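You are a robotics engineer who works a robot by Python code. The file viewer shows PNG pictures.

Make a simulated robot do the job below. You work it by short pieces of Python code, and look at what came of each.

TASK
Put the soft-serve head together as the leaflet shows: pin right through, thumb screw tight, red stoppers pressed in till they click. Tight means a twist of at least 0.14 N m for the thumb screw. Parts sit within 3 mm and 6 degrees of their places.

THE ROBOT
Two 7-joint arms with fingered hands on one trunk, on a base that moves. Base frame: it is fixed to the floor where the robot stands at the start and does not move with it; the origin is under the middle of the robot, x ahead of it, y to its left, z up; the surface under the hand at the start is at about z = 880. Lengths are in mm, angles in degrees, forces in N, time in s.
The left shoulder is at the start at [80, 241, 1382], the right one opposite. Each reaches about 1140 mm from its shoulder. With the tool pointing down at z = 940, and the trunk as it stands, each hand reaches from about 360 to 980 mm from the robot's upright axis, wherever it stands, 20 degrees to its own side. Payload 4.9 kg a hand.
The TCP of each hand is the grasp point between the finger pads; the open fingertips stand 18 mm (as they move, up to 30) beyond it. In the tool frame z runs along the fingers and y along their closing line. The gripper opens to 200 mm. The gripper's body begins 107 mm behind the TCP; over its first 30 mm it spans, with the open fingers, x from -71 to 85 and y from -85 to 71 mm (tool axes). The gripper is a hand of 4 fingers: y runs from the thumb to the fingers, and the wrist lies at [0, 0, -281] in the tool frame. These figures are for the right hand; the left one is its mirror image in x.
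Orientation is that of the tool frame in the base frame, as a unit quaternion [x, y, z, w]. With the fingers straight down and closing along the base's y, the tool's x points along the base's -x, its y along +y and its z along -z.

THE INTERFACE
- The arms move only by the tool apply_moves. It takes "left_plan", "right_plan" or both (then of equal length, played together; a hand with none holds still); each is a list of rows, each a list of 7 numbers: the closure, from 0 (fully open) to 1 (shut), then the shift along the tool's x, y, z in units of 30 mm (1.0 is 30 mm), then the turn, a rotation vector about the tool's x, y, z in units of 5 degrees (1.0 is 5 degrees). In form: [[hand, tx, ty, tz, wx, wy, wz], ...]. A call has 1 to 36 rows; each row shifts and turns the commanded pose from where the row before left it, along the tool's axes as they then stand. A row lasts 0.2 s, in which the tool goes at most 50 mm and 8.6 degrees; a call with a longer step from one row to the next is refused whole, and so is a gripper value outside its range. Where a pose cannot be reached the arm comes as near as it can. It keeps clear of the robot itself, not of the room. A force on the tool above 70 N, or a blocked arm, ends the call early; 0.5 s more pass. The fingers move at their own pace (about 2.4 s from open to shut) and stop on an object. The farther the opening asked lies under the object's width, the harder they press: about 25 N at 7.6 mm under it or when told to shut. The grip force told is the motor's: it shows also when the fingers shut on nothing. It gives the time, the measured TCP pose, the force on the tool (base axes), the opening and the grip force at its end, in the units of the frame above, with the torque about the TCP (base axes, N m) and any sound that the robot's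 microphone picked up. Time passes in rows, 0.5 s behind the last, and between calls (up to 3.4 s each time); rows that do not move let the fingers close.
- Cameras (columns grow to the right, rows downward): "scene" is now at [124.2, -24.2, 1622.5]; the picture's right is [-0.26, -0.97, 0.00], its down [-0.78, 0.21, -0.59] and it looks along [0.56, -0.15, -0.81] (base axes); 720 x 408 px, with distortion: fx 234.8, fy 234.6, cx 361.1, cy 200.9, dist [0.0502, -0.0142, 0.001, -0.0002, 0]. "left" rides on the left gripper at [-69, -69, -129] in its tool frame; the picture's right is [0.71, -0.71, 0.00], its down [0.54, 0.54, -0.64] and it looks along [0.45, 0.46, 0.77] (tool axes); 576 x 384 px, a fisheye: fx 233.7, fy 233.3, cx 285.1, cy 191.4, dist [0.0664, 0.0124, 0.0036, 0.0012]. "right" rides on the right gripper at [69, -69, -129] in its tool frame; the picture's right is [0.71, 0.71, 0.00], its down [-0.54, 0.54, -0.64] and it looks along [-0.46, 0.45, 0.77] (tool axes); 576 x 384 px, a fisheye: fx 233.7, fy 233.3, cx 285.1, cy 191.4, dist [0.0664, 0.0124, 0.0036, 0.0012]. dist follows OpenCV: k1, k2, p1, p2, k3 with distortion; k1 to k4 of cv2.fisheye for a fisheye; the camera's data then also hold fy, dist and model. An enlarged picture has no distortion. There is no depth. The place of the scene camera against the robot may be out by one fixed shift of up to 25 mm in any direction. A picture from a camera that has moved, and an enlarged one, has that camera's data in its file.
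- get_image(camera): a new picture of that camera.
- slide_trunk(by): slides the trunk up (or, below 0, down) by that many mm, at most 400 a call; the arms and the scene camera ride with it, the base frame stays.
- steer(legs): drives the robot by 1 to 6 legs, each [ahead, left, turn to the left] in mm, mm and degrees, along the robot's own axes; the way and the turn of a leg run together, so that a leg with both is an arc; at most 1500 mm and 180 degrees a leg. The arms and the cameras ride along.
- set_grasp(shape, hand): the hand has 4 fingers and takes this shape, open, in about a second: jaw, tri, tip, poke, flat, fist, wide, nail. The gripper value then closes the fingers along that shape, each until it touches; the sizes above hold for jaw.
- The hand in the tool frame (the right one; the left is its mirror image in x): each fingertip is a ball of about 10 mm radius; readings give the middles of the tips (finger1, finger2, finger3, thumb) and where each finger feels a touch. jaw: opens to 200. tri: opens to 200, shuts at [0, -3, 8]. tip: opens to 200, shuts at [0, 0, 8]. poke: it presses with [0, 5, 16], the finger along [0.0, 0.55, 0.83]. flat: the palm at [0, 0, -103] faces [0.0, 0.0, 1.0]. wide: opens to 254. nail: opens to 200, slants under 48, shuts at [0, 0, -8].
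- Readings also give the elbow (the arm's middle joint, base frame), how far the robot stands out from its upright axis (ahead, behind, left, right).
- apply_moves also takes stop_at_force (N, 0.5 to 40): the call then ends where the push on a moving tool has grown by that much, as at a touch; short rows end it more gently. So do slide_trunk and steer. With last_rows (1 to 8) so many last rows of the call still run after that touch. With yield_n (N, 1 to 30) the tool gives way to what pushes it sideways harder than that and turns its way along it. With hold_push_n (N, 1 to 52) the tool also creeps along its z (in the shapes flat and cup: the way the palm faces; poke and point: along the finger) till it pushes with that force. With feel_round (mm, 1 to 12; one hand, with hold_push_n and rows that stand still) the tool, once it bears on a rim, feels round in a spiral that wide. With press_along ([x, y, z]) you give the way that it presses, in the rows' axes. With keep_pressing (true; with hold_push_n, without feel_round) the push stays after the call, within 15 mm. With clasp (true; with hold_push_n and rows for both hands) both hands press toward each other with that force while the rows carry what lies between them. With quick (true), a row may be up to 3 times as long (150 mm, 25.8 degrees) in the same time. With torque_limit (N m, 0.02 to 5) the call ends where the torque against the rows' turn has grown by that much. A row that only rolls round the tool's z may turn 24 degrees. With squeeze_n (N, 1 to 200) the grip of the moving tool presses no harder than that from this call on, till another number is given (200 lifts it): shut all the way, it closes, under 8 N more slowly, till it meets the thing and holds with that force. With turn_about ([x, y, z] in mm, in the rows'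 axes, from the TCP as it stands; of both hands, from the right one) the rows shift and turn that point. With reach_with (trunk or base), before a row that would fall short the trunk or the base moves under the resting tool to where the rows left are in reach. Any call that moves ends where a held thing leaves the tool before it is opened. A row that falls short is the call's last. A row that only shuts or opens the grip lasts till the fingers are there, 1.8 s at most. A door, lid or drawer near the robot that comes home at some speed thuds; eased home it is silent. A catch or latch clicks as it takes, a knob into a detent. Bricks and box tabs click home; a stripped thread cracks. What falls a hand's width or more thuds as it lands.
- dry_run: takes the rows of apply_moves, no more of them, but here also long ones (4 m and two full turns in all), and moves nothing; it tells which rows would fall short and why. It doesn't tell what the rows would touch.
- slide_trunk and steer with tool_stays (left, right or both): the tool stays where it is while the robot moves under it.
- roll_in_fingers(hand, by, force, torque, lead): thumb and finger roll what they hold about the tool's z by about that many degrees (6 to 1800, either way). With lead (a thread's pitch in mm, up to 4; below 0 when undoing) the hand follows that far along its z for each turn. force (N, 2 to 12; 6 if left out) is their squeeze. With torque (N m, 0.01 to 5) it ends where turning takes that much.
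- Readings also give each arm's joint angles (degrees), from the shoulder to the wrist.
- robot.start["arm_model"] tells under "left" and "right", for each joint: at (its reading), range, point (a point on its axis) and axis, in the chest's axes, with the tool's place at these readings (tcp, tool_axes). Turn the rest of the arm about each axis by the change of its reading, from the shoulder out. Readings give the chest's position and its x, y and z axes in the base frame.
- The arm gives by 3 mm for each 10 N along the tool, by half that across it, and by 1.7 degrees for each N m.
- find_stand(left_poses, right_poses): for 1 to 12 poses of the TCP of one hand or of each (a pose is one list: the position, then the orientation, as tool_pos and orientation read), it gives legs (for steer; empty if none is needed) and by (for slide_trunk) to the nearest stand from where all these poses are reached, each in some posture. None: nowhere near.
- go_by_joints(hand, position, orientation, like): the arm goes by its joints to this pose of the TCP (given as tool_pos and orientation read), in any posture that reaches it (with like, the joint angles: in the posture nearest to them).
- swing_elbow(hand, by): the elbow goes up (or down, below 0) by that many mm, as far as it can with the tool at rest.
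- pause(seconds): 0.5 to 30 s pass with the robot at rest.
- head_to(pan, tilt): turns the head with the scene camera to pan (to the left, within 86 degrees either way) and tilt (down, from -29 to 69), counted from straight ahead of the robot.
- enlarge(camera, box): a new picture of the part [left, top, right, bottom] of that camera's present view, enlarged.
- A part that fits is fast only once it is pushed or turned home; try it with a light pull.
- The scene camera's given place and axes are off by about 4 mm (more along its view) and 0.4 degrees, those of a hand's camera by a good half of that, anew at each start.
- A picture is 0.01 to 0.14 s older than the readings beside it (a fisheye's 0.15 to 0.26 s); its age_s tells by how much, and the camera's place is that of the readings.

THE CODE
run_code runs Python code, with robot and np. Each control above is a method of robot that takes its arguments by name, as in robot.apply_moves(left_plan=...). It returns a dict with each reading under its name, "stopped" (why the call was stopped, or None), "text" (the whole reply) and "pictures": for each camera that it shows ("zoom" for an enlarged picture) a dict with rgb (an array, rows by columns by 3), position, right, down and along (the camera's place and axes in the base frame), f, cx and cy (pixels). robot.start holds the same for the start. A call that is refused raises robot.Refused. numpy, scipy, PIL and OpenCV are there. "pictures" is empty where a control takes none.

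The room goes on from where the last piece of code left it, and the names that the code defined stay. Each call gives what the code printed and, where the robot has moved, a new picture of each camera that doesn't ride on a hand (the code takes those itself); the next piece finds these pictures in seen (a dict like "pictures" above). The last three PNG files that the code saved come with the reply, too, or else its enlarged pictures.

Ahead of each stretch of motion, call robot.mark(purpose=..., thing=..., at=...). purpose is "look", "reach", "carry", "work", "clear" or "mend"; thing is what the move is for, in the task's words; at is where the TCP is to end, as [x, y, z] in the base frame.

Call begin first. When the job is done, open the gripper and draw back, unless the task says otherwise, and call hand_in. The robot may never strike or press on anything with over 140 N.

Request:
begin()

```text
The code runs in /workdir/runs/start0.
clock: 0.0
left_tool_pos: [739.4, 148.7, 1283.6]
left_orientation: [0.0, 1.0, 0.0, 0.0]
left_force: [-0.1, 0.1, -0.5]
left_torque: [0.01, 0.02, -0.01]
left_finger_gap: 200.0
left_grip_force: 0.1
left_shape: jaw
left_fingertips: [[-109.6, -0.7, 8.3], [-0.5, 110.1, 7.9], [110.1, 0.0, 8.4], [-0.4, -110.0, 8.2]]
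left_joint angles: [34.7, 103.6, -81.9, 86.5, -77.0, 98.5, -36.2]
left_elbow: [458.5, 453.5, 1493.0]
right_tool_pos: [691.2, -312.8, 1180.6]
right_orientation: [0.0, 1.0, 0.001, -0.001]
right_force: [-0.4, -0.7, 0.2]
right_torque: [0.01, 0.01, 0.03]
right_finger_gap: 199.7
right_grip_force: 0.1
right_shape: jaw
right_fingertips: [[109.2, 0.2, 7.8], [0.5, 108.9, 8.4], [-109.1, 0.2, 8.2], [0.2, -110.6, 8.0]]
right_joint angles: [49.9, 76.0, -66.2, 100.9, 79.3, -115.3, -44.5]
right_elbow: [395.0, -552.9, 1289.1]
trunk travel left (down, up): [-400.0, 440.0]
robot x, y, heading: [0.6, -0.5, 0.1]
stands out: [861.0, 300.0, 531.0, 645.0]
chest position: [7.5, -1.5, 1385.5]
chest axes: [[1.0, 0.0, -0.0053], [0.0, 1.0, 0.0006], [0.0053, -0.0006, 1.0]]
head pan, tilt: [-15.1, 53.9]
at 0 s; pictures: scene
```

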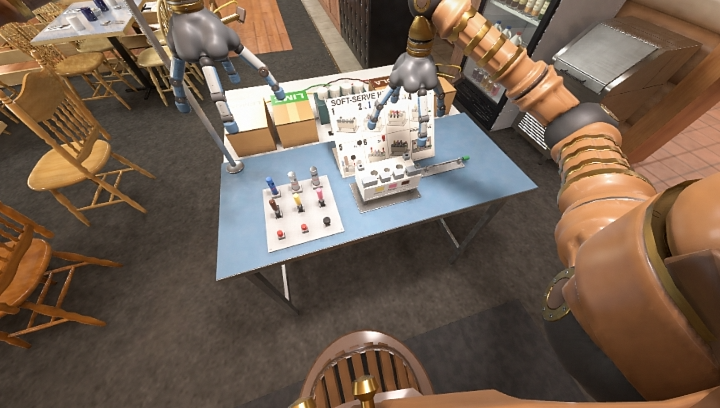

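```python
import pickle, json
from PIL import Image
print(robot.start.keys())
print(robot.start['arm_model'])
p=robot.start['pictures']['scene']
print({k:v for k,v in p.items() if k!='rgb'})
def sv(p,name,scale=1):
    im=Image.fromarray(np.asarray(p['rgb']).astype(np.uint8))
    if scale!=1: im=im.resize((int(im.width*scale),int(im.height*scale)),Image.LANCZOS)
    im.save(name)
def zoom(cam,box,name=None):
    r=robot.enlarge(camera=cam,box=box)
    p=r['pictures']['zoom']
    if name: sv(p,name)
    return p
z1=zoom('scene',[320,80,450,190],'z1.png')
z2=zoom('scene',[250,155,360,260],'z2.png')
z3=zoom('scene',[345,140,480,220],'z3.png')
print({k:v for k,v in z1.items() if k!='rgb'}, z1['rgb'].shape)
```

```text
dict_keys(['stopped', 'text', 'clock', 'left_tool_pos', 'left_orientation', 'left_force', 'left_torque', 'left_finger_gap', 'left_grip_force', 'left_shape', 'left_fingertips', 'left_joint angles', 'left_elbow', 'right_tool_pos', 'right_orientation', 'right_force', 'right_torque', 'right_finger_gap', 'right_grip_force', 'right_shape', 'right_fingertips', 'right_joint angles', 'right_elbow', 'trunk travel left (down, up)', 'robot x, y, heading', 'stands out', 'chest position', 'chest axes', 'head pan, tilt', 'pictures', 'arm_model'])
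{'left': {'at': [34.66, 103.57, -81.93, 86.52, -76.99, 98.51, -36.2], 'range': [[-107.0, 107.0], [-66.0, 124.0], [-147.0, 147.0], [2.0, 147.0], [-164.0, 164.0], [-115.0, 115.0], [-172.0, 172.0]], 'point': [[72.1, 241.9, 106.7], [72.6, 241.8, -3.6], [179.8, 316.0, 28.4], [451.8, 454.6, 108.8], [560.5, 374.1, 138.7], [724.0, 150.2, 182.0], [724.7, 150.1, 112.0]], 'axis': [[-0.0053, 0.0006, 1.0], [0.5686, -0.8226, 0.0036], [-0.7984, -0.5529, -0.2385], [0.276, 0.016, -0.961], [-0.5827, 0.7979, -0.1541], [0.8069, 0.5907, 0.0074], [-0.0096, 0.0006, 1.0]], 'slides': [False, False, False, False, False, False, False], 'tcp': [726.7, 150.0, -98.7], 'tool_axes': [[-1.0, 0.0, -0.0096], [0.0, 1.0, -0.0006], [0.0096, -0.0006, -1.0]]}, 'right': {'at': [49.93, 76.0, -66.25, 100.86, 79.34, -115.28, -44.45], 'range': [[-107.0, 107.0], [-66.0, 124.0], [-147.0, 147.0], [2.0, 147.0], [-164.0, 164.0], [-115.0, 115.0], [-172.0, 172.0]], 'point': [[72.1, -240.0, 107.0], [72.6, -240.0, -3.3], [156.6, -339.7, -35.2], [384.1, -550.8, -93.5], [498.6, -491.7, -42.9], [675.3, -310.5, 78.4], [676.0, -310.6, 8.4]], 'axis': [[0.0053, -0.0006, -1.0], [-0.7652, -0.6438, -0.0037], [0.6259, -0.7426, -0.2381], [-0.1704, -0.4282, 0.8875], [0.6294, 0.6456, 0.4324], [0.7135, -0.7006, 0.0075], [0.0095, -0.0009, -1.0]], 'slides': [False, False, False, False, False, False, False], 'tcp': [678.0, -310.8, -202.3], 'tool_axes': [[-1.0, 0.0005, -0.0095], [0.0005, 1.0, -0.0009], [0.0095, -0.0009, -1.0]]}}
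{'position': array([ 124.2,  -24.2, 1622.5]), 'right': array([-2.605e-01, -9.655e-01,  8.000e-04]), 'down': array([-0.783 ,  0.2108, -0.5851]), 'along': array([ 0.5648, -0.153 , -0.8109]), 'f': 234.8, 'cx': 361.1, 'cy': 200.9, 'fy': 234.6, 'dist': array([ 0.0502, -0.0142,  0.001 , -0.0002,  0.    ]), 'model': 'radial', 'age_s': 0.102}
{'position': array([ 124.2,  -24.2, 1622.5]), 'right': array([-2.605e-01, -9.655e-01,  8.000e-04]), 'down': array([-0.783 ,  0.2108, -0.5851]), 'along': array([ 0.5648, -0.153 , -0.8109]), 'f': 887.9, 'cx': 270.5, 'cy': 452.5, 'age_s': 0.102} (411, 720, 3)
at 0 s; pictures: z1.png, z2.png, z3.png
```

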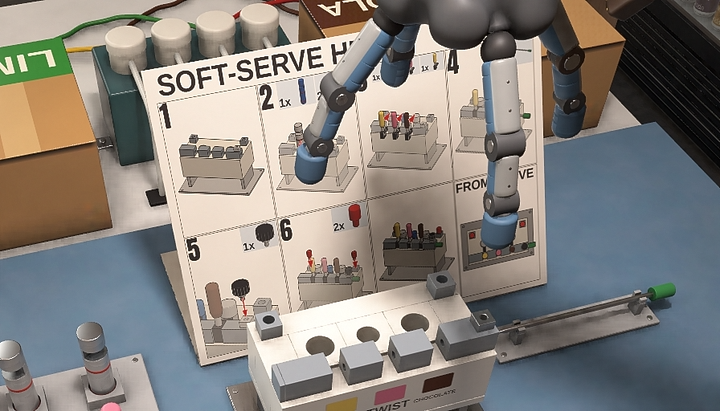

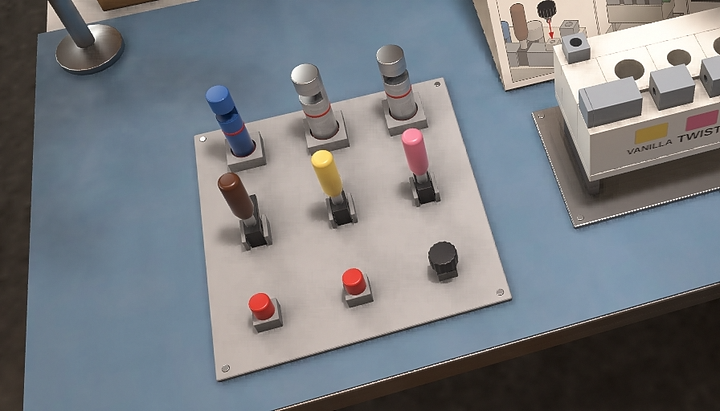

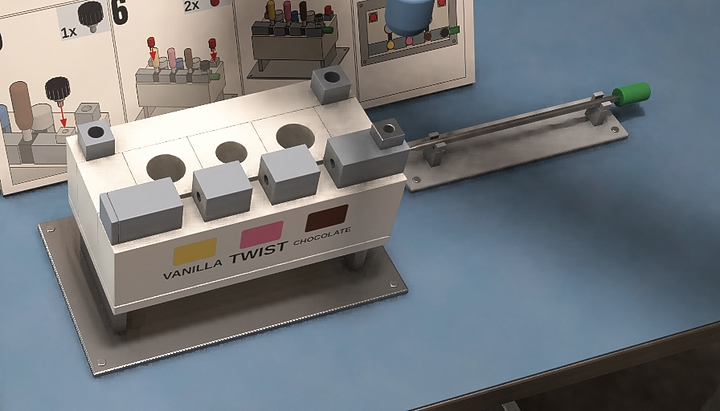

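```python
a=zoom('scene',[325,92,385,142],'z1.png')
b=zoom('scene',[375,85,440,135],'z2.png')
c=zoom('scene',[330,130,390,180],'z3.png')
print(a['rgb'].shape,a['f'])
```

```text
(411, 720, 3) 1959.0
at 0 s; pictures: z1.png, z2.png, z3.png
```

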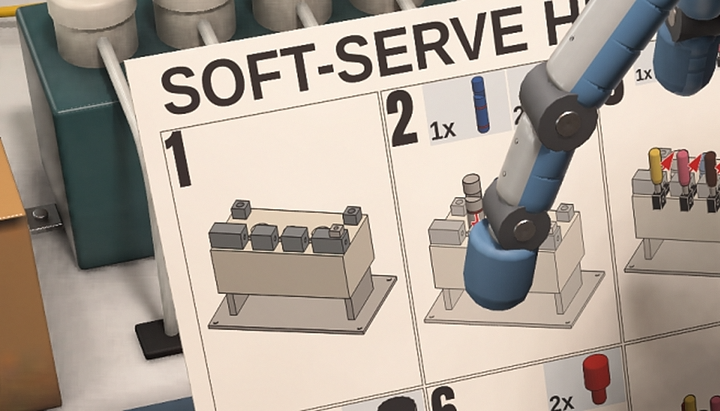

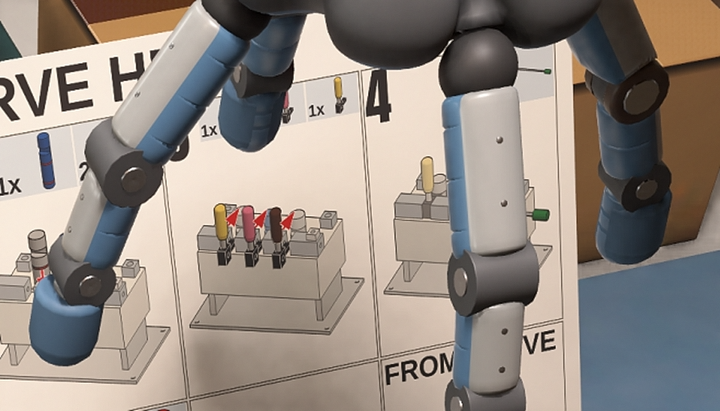

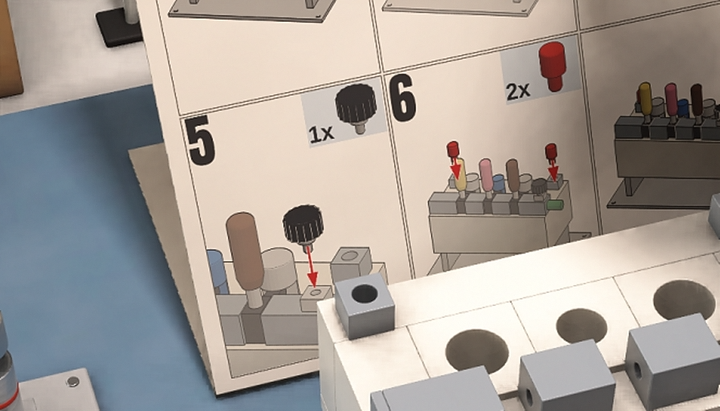

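```python
d=zoom('scene',[380,120,440,170],'z1.png')
L=robot.get_image(camera='left')['pictures']['left']; sv(L,'l.png',1.6)
R=robot.get_image(camera='right')['pictures']['right']; sv(R,'r.png',1.6)
print({k:v for k,v in L.items() if k!='rgb'});print({k:v for k,v in R.items() if k!='rgb'})
```

```text
{'position': array([ 809.3,   78.9, 1413.4]), 'right': array([-7.071e-01, -7.071e-01,  1.000e-04]), 'down': array([-0.541 ,  0.5411,  0.6439]), 'along': array([-0.4554,  0.4552, -0.7651]), 'f': 233.7, 'cx': 285.1, 'cy': 191.4, 'fy': 233.3, 'dist': array([0.0664, 0.0124, 0.0036, 0.0012]), 'model': 'fisheye', 'age_s': 0.194}
{'position': array([ 621.2, -382.1, 1308.1]), 'right': array([-0.707 ,  0.7072,  0.0011]), 'down': array([0.5432, 0.542 , 0.6413]), 'along': array([ 0.4531,  0.4539, -0.7673]), 'f': 233.7, 'cx': 285.1, 'cy': 191.4, 'fy': 233.3, 'dist': array([0.0664, 0.0124, 0.0036, 0.0012]), 'model': 'fisheye', 'age_s': 0.21}
at 0 s; pictures: z1.png, l.png, r.png
```

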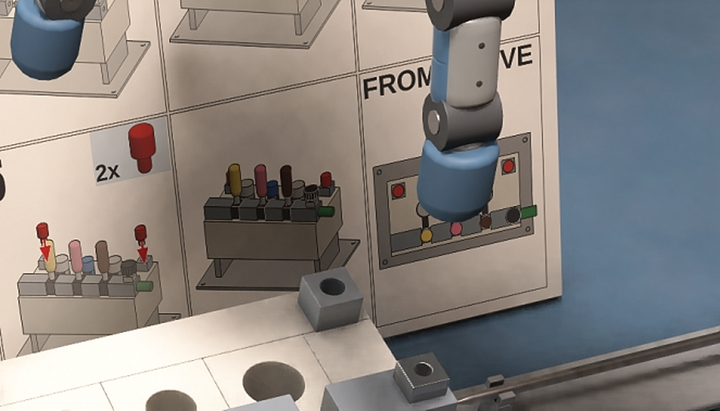

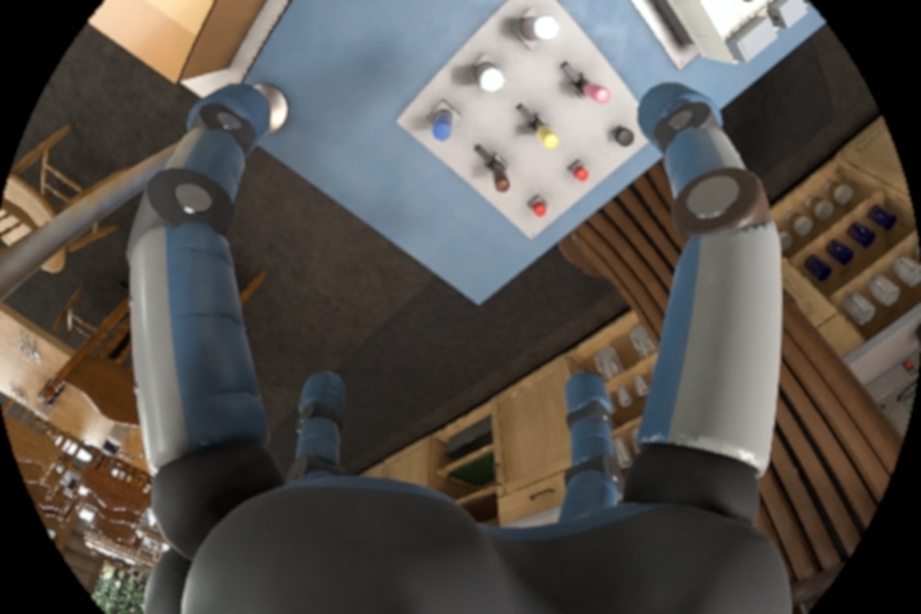

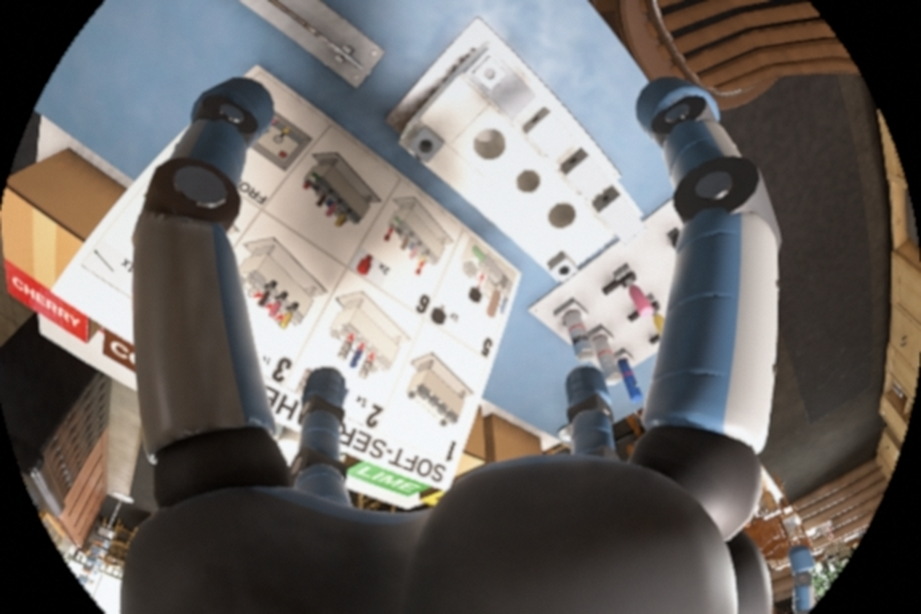

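```python
def svr(p,name,k=2,scale=1):
    im=Image.fromarray(np.rot90(np.asarray(p['rgb']).astype(np.uint8),k).copy())
    if scale!=1: im=im.resize((int(im.width*scale),int(im.height*scale)),Image.LANCZOS)
    im.save(name)
a=zoom('right',[185,170,275,260]); svr(a,'z1.png',2,1.5)
b=zoom('right',[135,135,225,225]); svr(b,'z2.png',2,1.5)
c=zoom('right',[140,55,250,150]); svr(c,'z3.png',2,1.5)
print({k:v for k,v in a.items() if k!='rgb'},a['rgb'].shape)
```

```text
{'position': array([ 621.2, -382.1, 1308.1]), 'right': array([-0.707 ,  0.7072,  0.0011]), 'down': array([0.5432, 0.542 , 0.6413]), 'along': array([ 0.4531,  0.4539, -0.7673]), 'f': 1378.4, 'cx': 635.9, 'cy': 136.2, 'age_s': 0.21} (576, 576, 3)
at 0 s; pictures: z1.png, z2.png, z3.png
```

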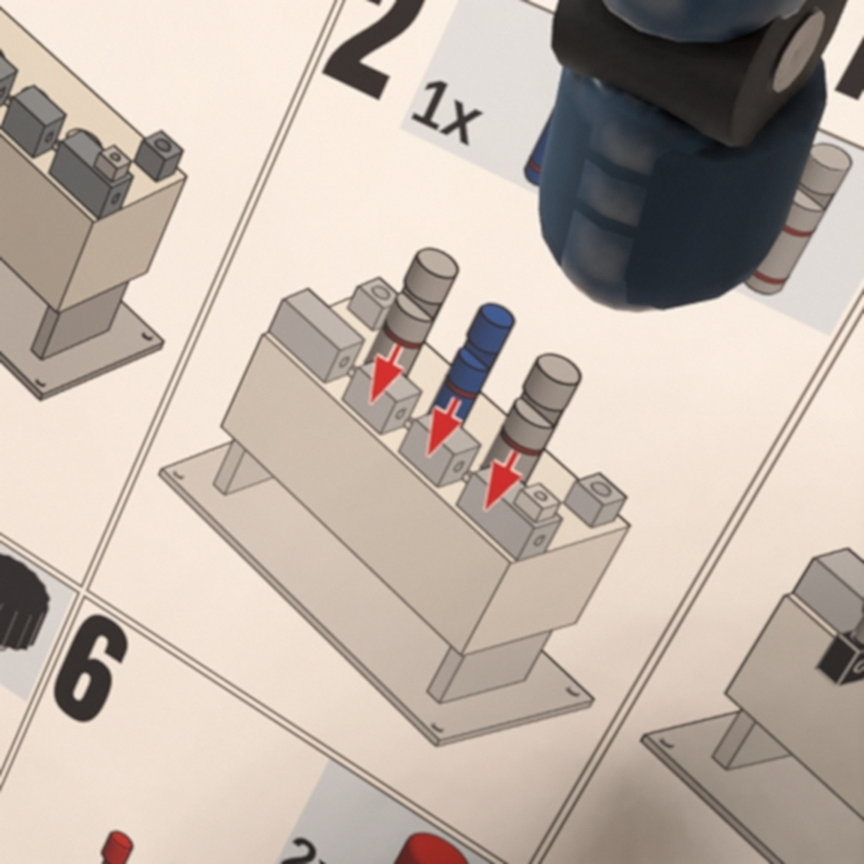

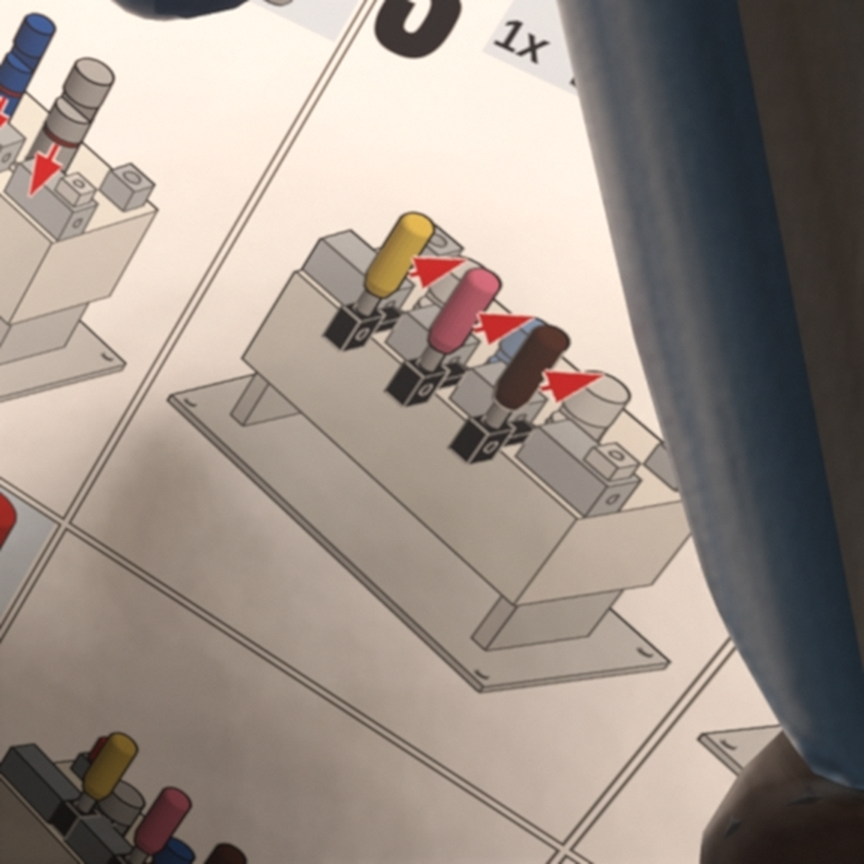

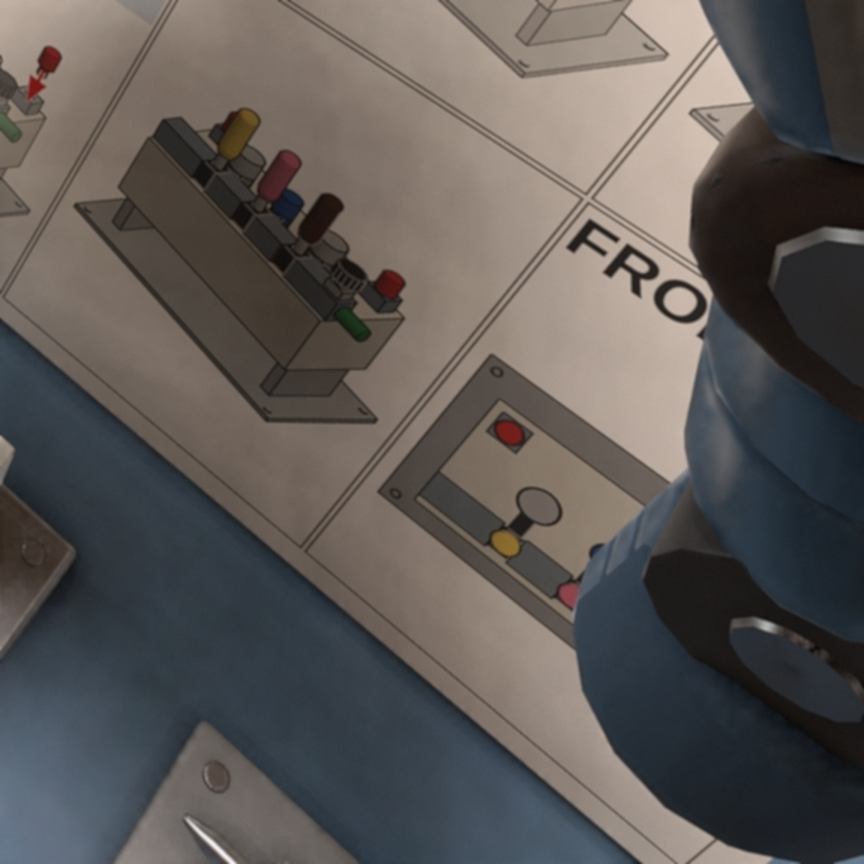

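```python
a=zoom('scene',[262,162,326,198]); sv(a,'z1.png',1.6)
b=zoom('scene',[266,187,330,223]); sv(b,'z2.png',1.6)
c=zoom('scene',[272,210,336,246]); sv(c,'z3.png',1.6)
S_p,S_h,S_s=a,b,c
```

```text
at 0 s; pictures: z1.png, z2.png, z3.png
```

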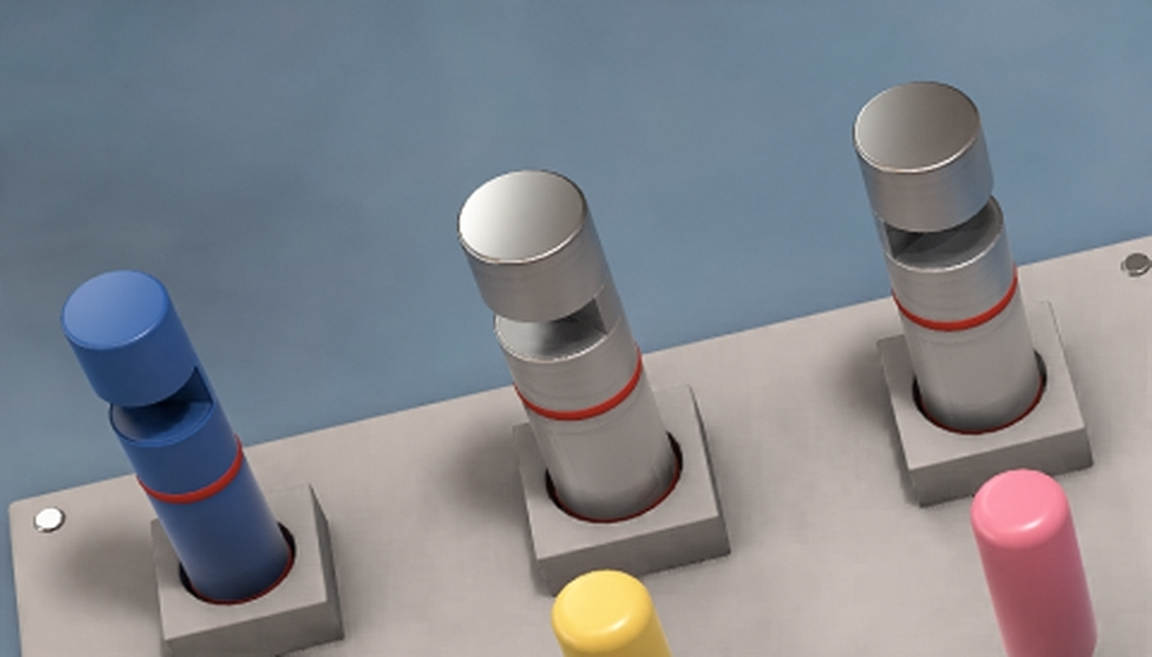

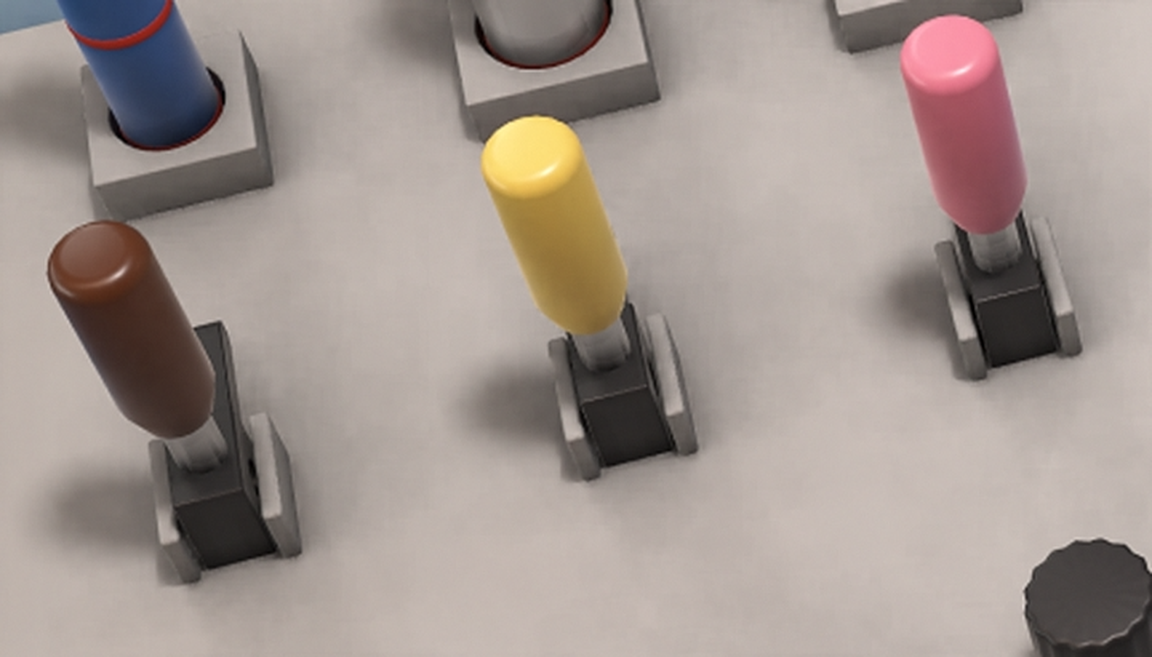

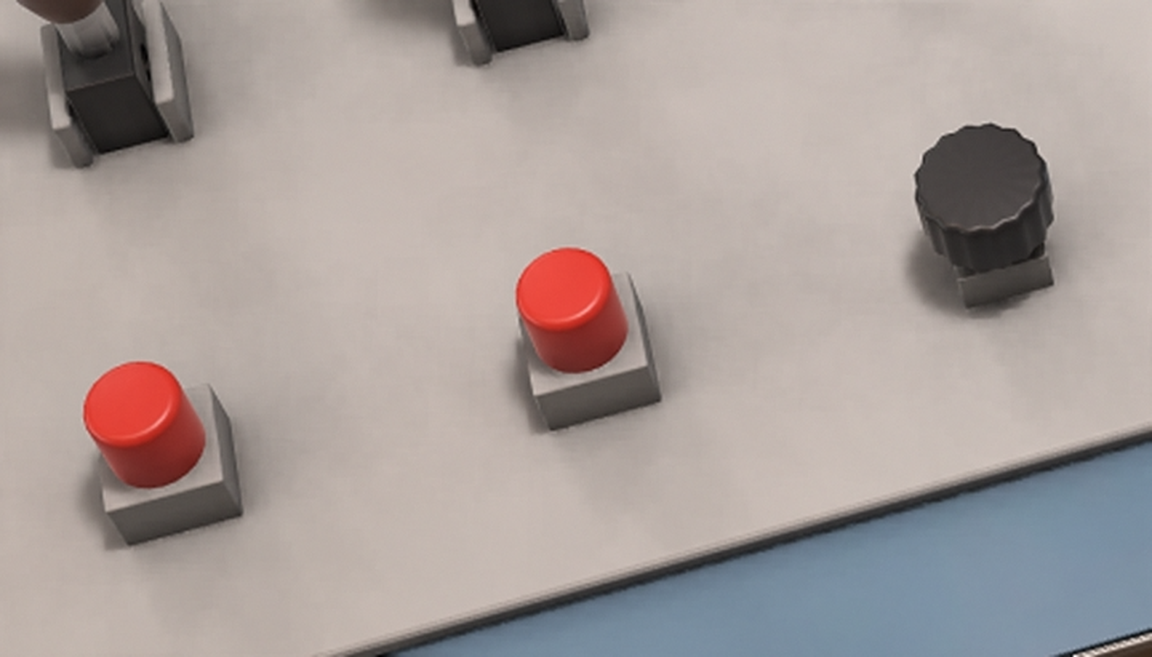

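```python
a=zoom('left',[255,0,405,150]); sv(a,'z1.png',1.8); L_t=a
b=zoom('right',[335,155,425,255]); sv(b,'z2.png',1.8); R_t=b
c=zoom('right',[240,10,410,180]); sv(c,'z3.png',1.8); R_h=c
```

```text
at 0 s; pictures: z1.png, z2.png, z3.png
```

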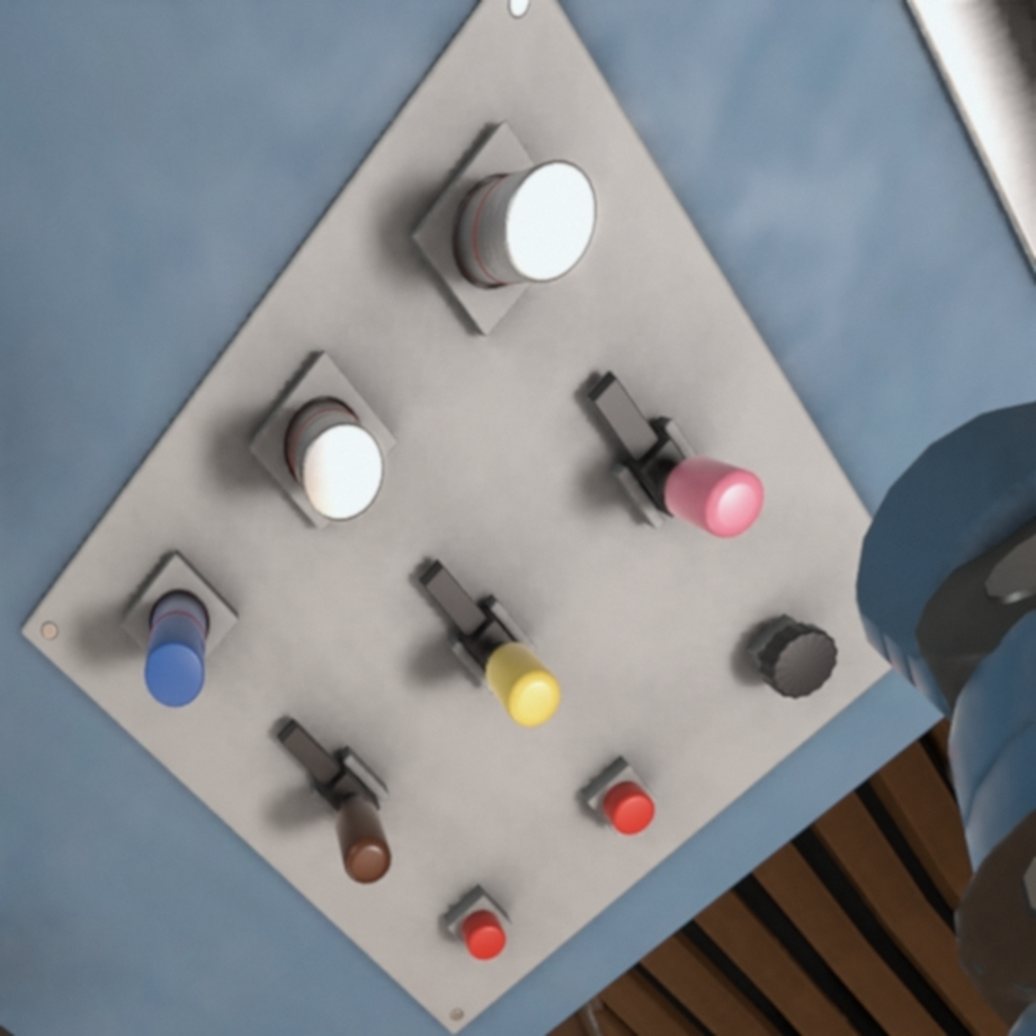

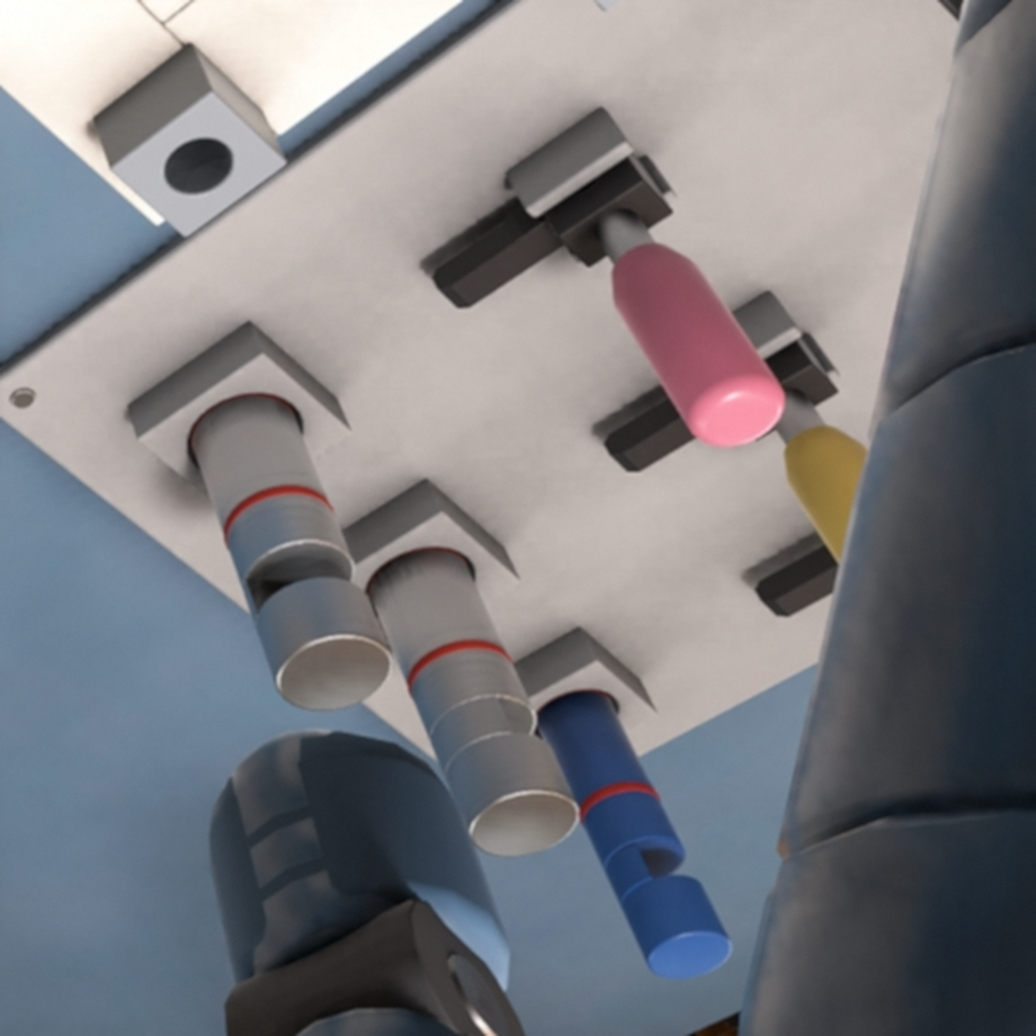

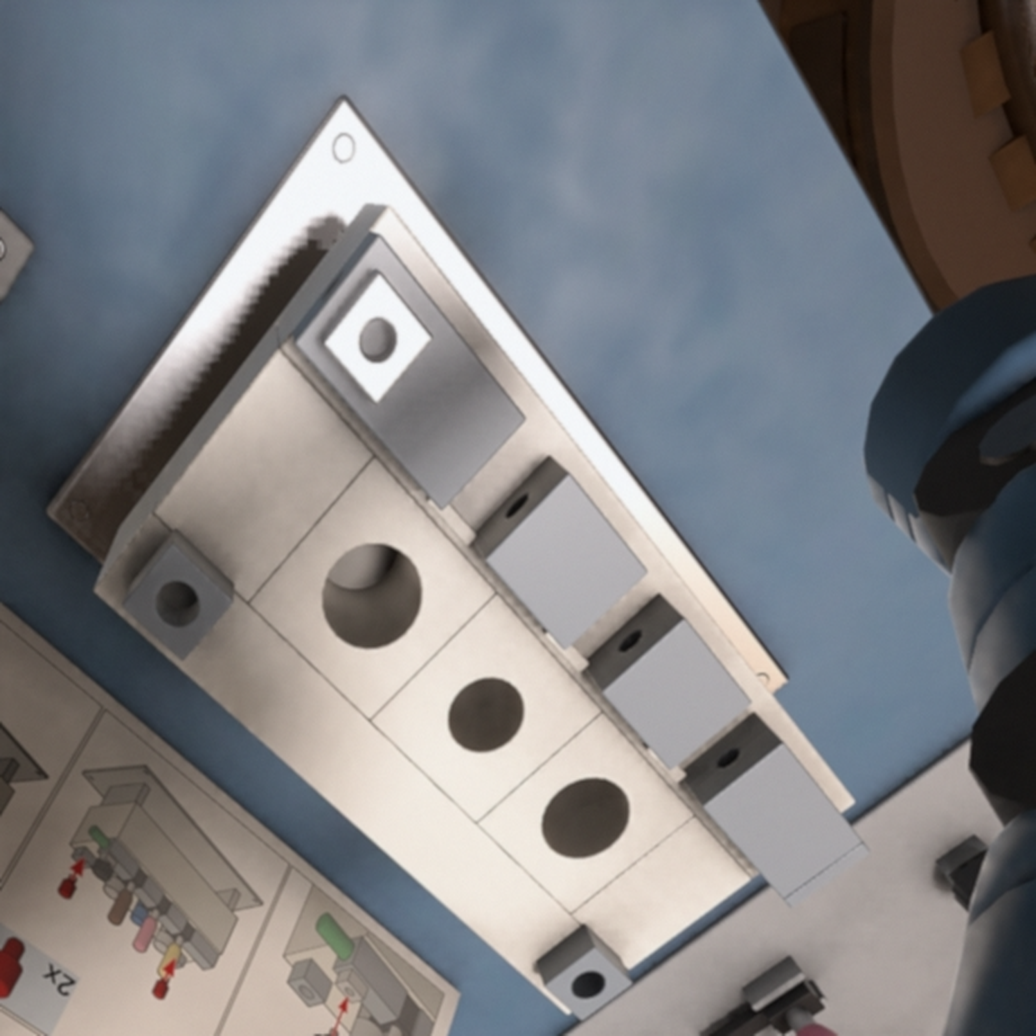

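```python
import cv2
from scipy.spatial.transform import Rotation as Rot
from scipy.optimize import least_squares
np.set_printoptions(precision=2,suppress=True,linewidth=150)
def camR(p):
    M=np.array([p['right'],p['down'],p['along']],float)
    U,S,Vt=np.linalg.svd(M); return U@Vt
def ray(p,u,v,s=1.0):
    # u,v in a picture scaled by s (pixel-centre convention)
    u=(u+0.5)/s-0.5; v=(v+0.5)/s-0.5
    d=camR(p).T@np.array([(u-p['cx'])/p['f'],(v-p['cy'])/p['f'],1.0])
    return np.array(p['position'],float), d/np.linalg.norm(d)
def proj(p,X,s=1.0):
    X=np.atleast_2d(np.array(X,float)); c=(X-np.array(p['position']))@camR(p).T
    uv=np.stack([p['cx']+p['f']*c[:,0]/c[:,2],p['cy']+p['f']*c[:,1]/c[:,2]],1)
    return (uv+0.5)*s-0.5
def tri(rays):
    A=np.zeros((3,3));b=np.zeros(3)
    for o,d in rays:
        M=np.eye(3)-np.outer(d,d);A+=M;b+=M@o
    X=np.linalg.solve(A,b)
    return X,[round(float(np.linalg.norm(np.cross(X-o,d))),2) for o,d in rays]
def onz(r,z):
    o,d=r; return o+d*(z-o[2])/d[2]
obs={
'blue':[(L_t,174,674,1.8),(R_t,690,953,1.8),(S_p,116,310,1.6)],
'gmid':[(L_t,343,471,1.8),(R_t,523,822,1.8),(S_p,521,217,1.6)],
'gright':[(L_t,551,221,1.8),(R_t,333,672,1.8),(S_p,916,126,1.6)],
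'pink':[(L_t,737,501,1.8),(R_t,738,414,1.8),(S_h,950,52,1.6)],
'scrFR':[(L_t,519,3,1.8),(R_t,22,397,1.8),(S_p,1136,264,1.6)],
'scrFL':[(L_t,49,630,1.8),(S_p,48,519,1.6)],
'brown':[(L_t,368,861,1.8),(S_h,95,258,1.6)],
'yellow':[(L_t,535,699,1.8),(S_h,531,153,1.6)],
'st1':[(L_t,485,940,1.8),(S_s,131,403,1.6)],
'st2':[(L_t,629,811,1.8),(S_s,565,289,1.6)],
'screw':[(L_t,805,661,1.8),(S_s,981,178,1.6)],
}
for k,o in obs.items():
    rs=[ray(*x) for x in o]
    print(k,*tri(rs), ' hands only:' if len(o)==3 else '', tri(rs[:2]) if len(o)==3 else '')
S_hd1=zoom('scene',[352,153,416,189]); sv(S_hd1,'z1.png',1.6)
S_hd2=zoom('scene',[348,178,424,214]); sv(S_hd2,'z2.png',1.6)
S_pin=zoom('scene',[412,146,476,182]); sv(S_pin,'z3.png',1.6)
```

```text
blue [747.94 156.05 981.96] [8.11, 2.7, 7.18]  hands only: (array([747.21, 165.  , 974.42]), [1.9, 1.9])
gmid [751.    76.28 982.1 ] [7.85, 2.16, 7.31]  hands only: (array([750.35,  83.37, 975.38]), [1.94, 1.94])
gright [753.92  -3.75 982.55] [7.9, 1.65, 7.71]  hands only: (array([753.41,   2.31, 976.22]), [1.89, 1.89])
pink [654.54  -8.34 978.15] [8.09, 0.98, 7.7]  hands only: (array([653.02,  -1.9 , 972.28]), [1.93, 1.93])
scrFR [791.43 -43.1  888.38] [8.53, 1.15, 8.45]  hands only: (array([791.57, -37.06, 880.51]), [2.08, 2.08])
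scrFL [781.69 198.21 892.64] [7.66, 7.66]  
brown [648.79 152.21 981.26] [7.34, 7.34]  
yellow [651.56  72.35 980.6 ] [7.94, 7.94]  
st1 [560.   148.89 920.9 ] [7.95, 7.95]  
st2 [563.38  69.23 919.16] [8.83, 8.83]  
screw [565.49 -11.54 920.01] [8.44, 8.44]
at 0 s; pictures: z1.png, z2.png, z3.png
```

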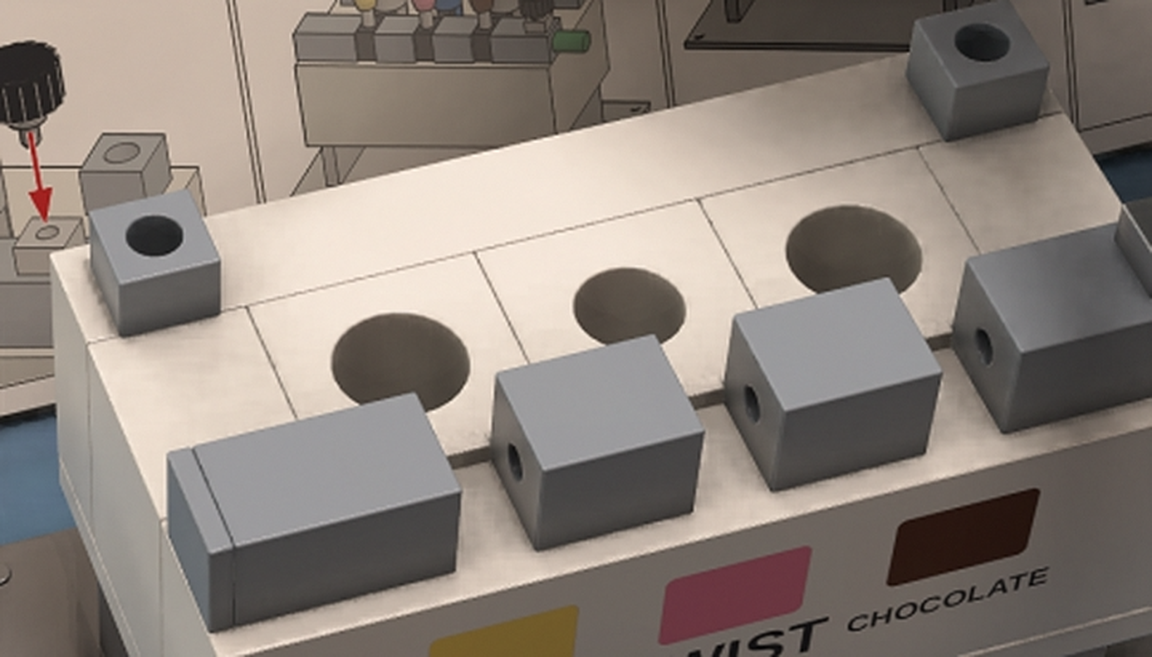

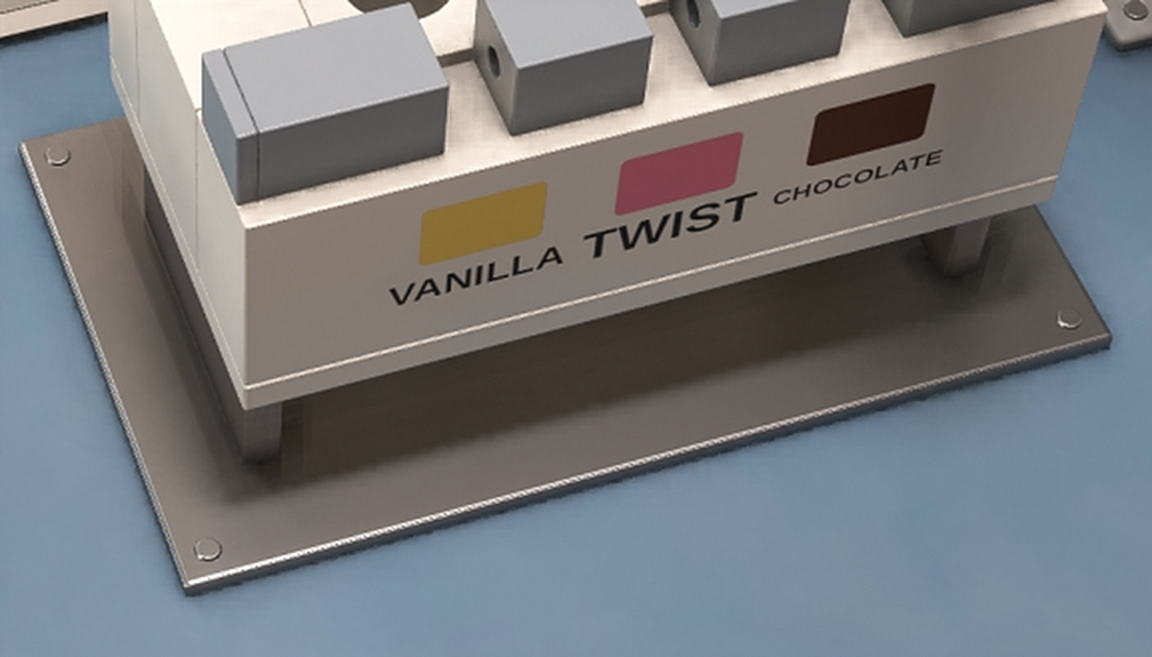

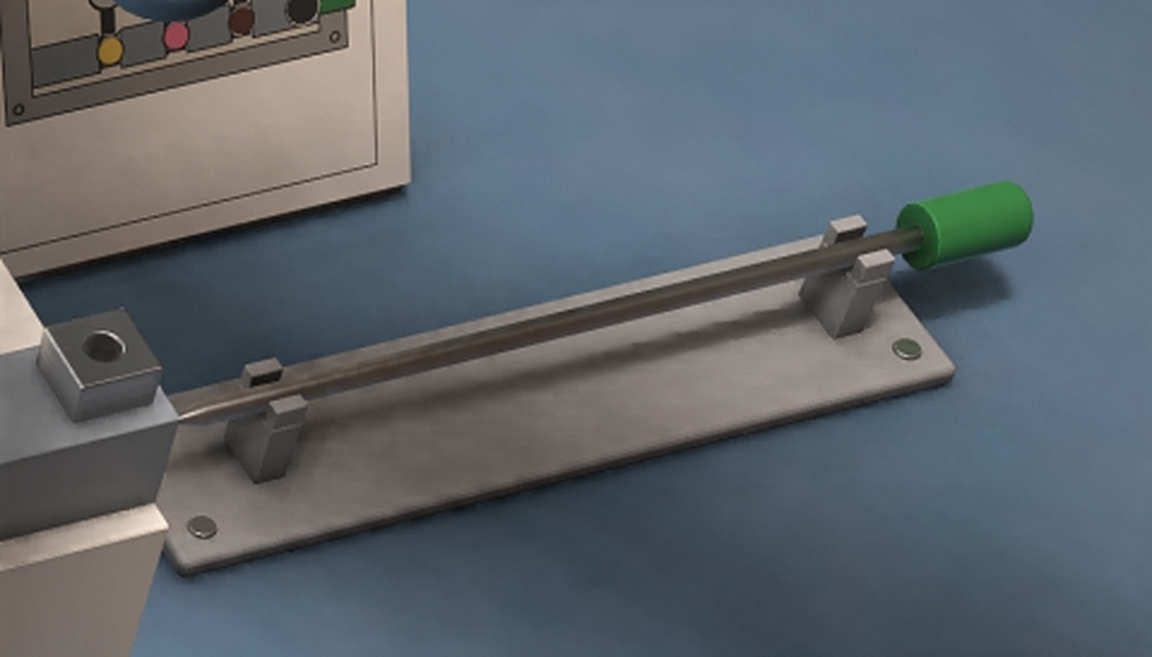

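```python
L_h=zoom('left',[400,0,520,60]); sv(L_h,'z1.png',1.8)
R_pin=zoom('right',[140,0,250,65]); sv(R_pin,'z2.png',1.8)
S_f=zoom('scene',[160,40,300,140]); sv(S_f,'z3.png',1.6)
```

```text
at 0 s; pictures: z1.png, z2.png, z3.png
```

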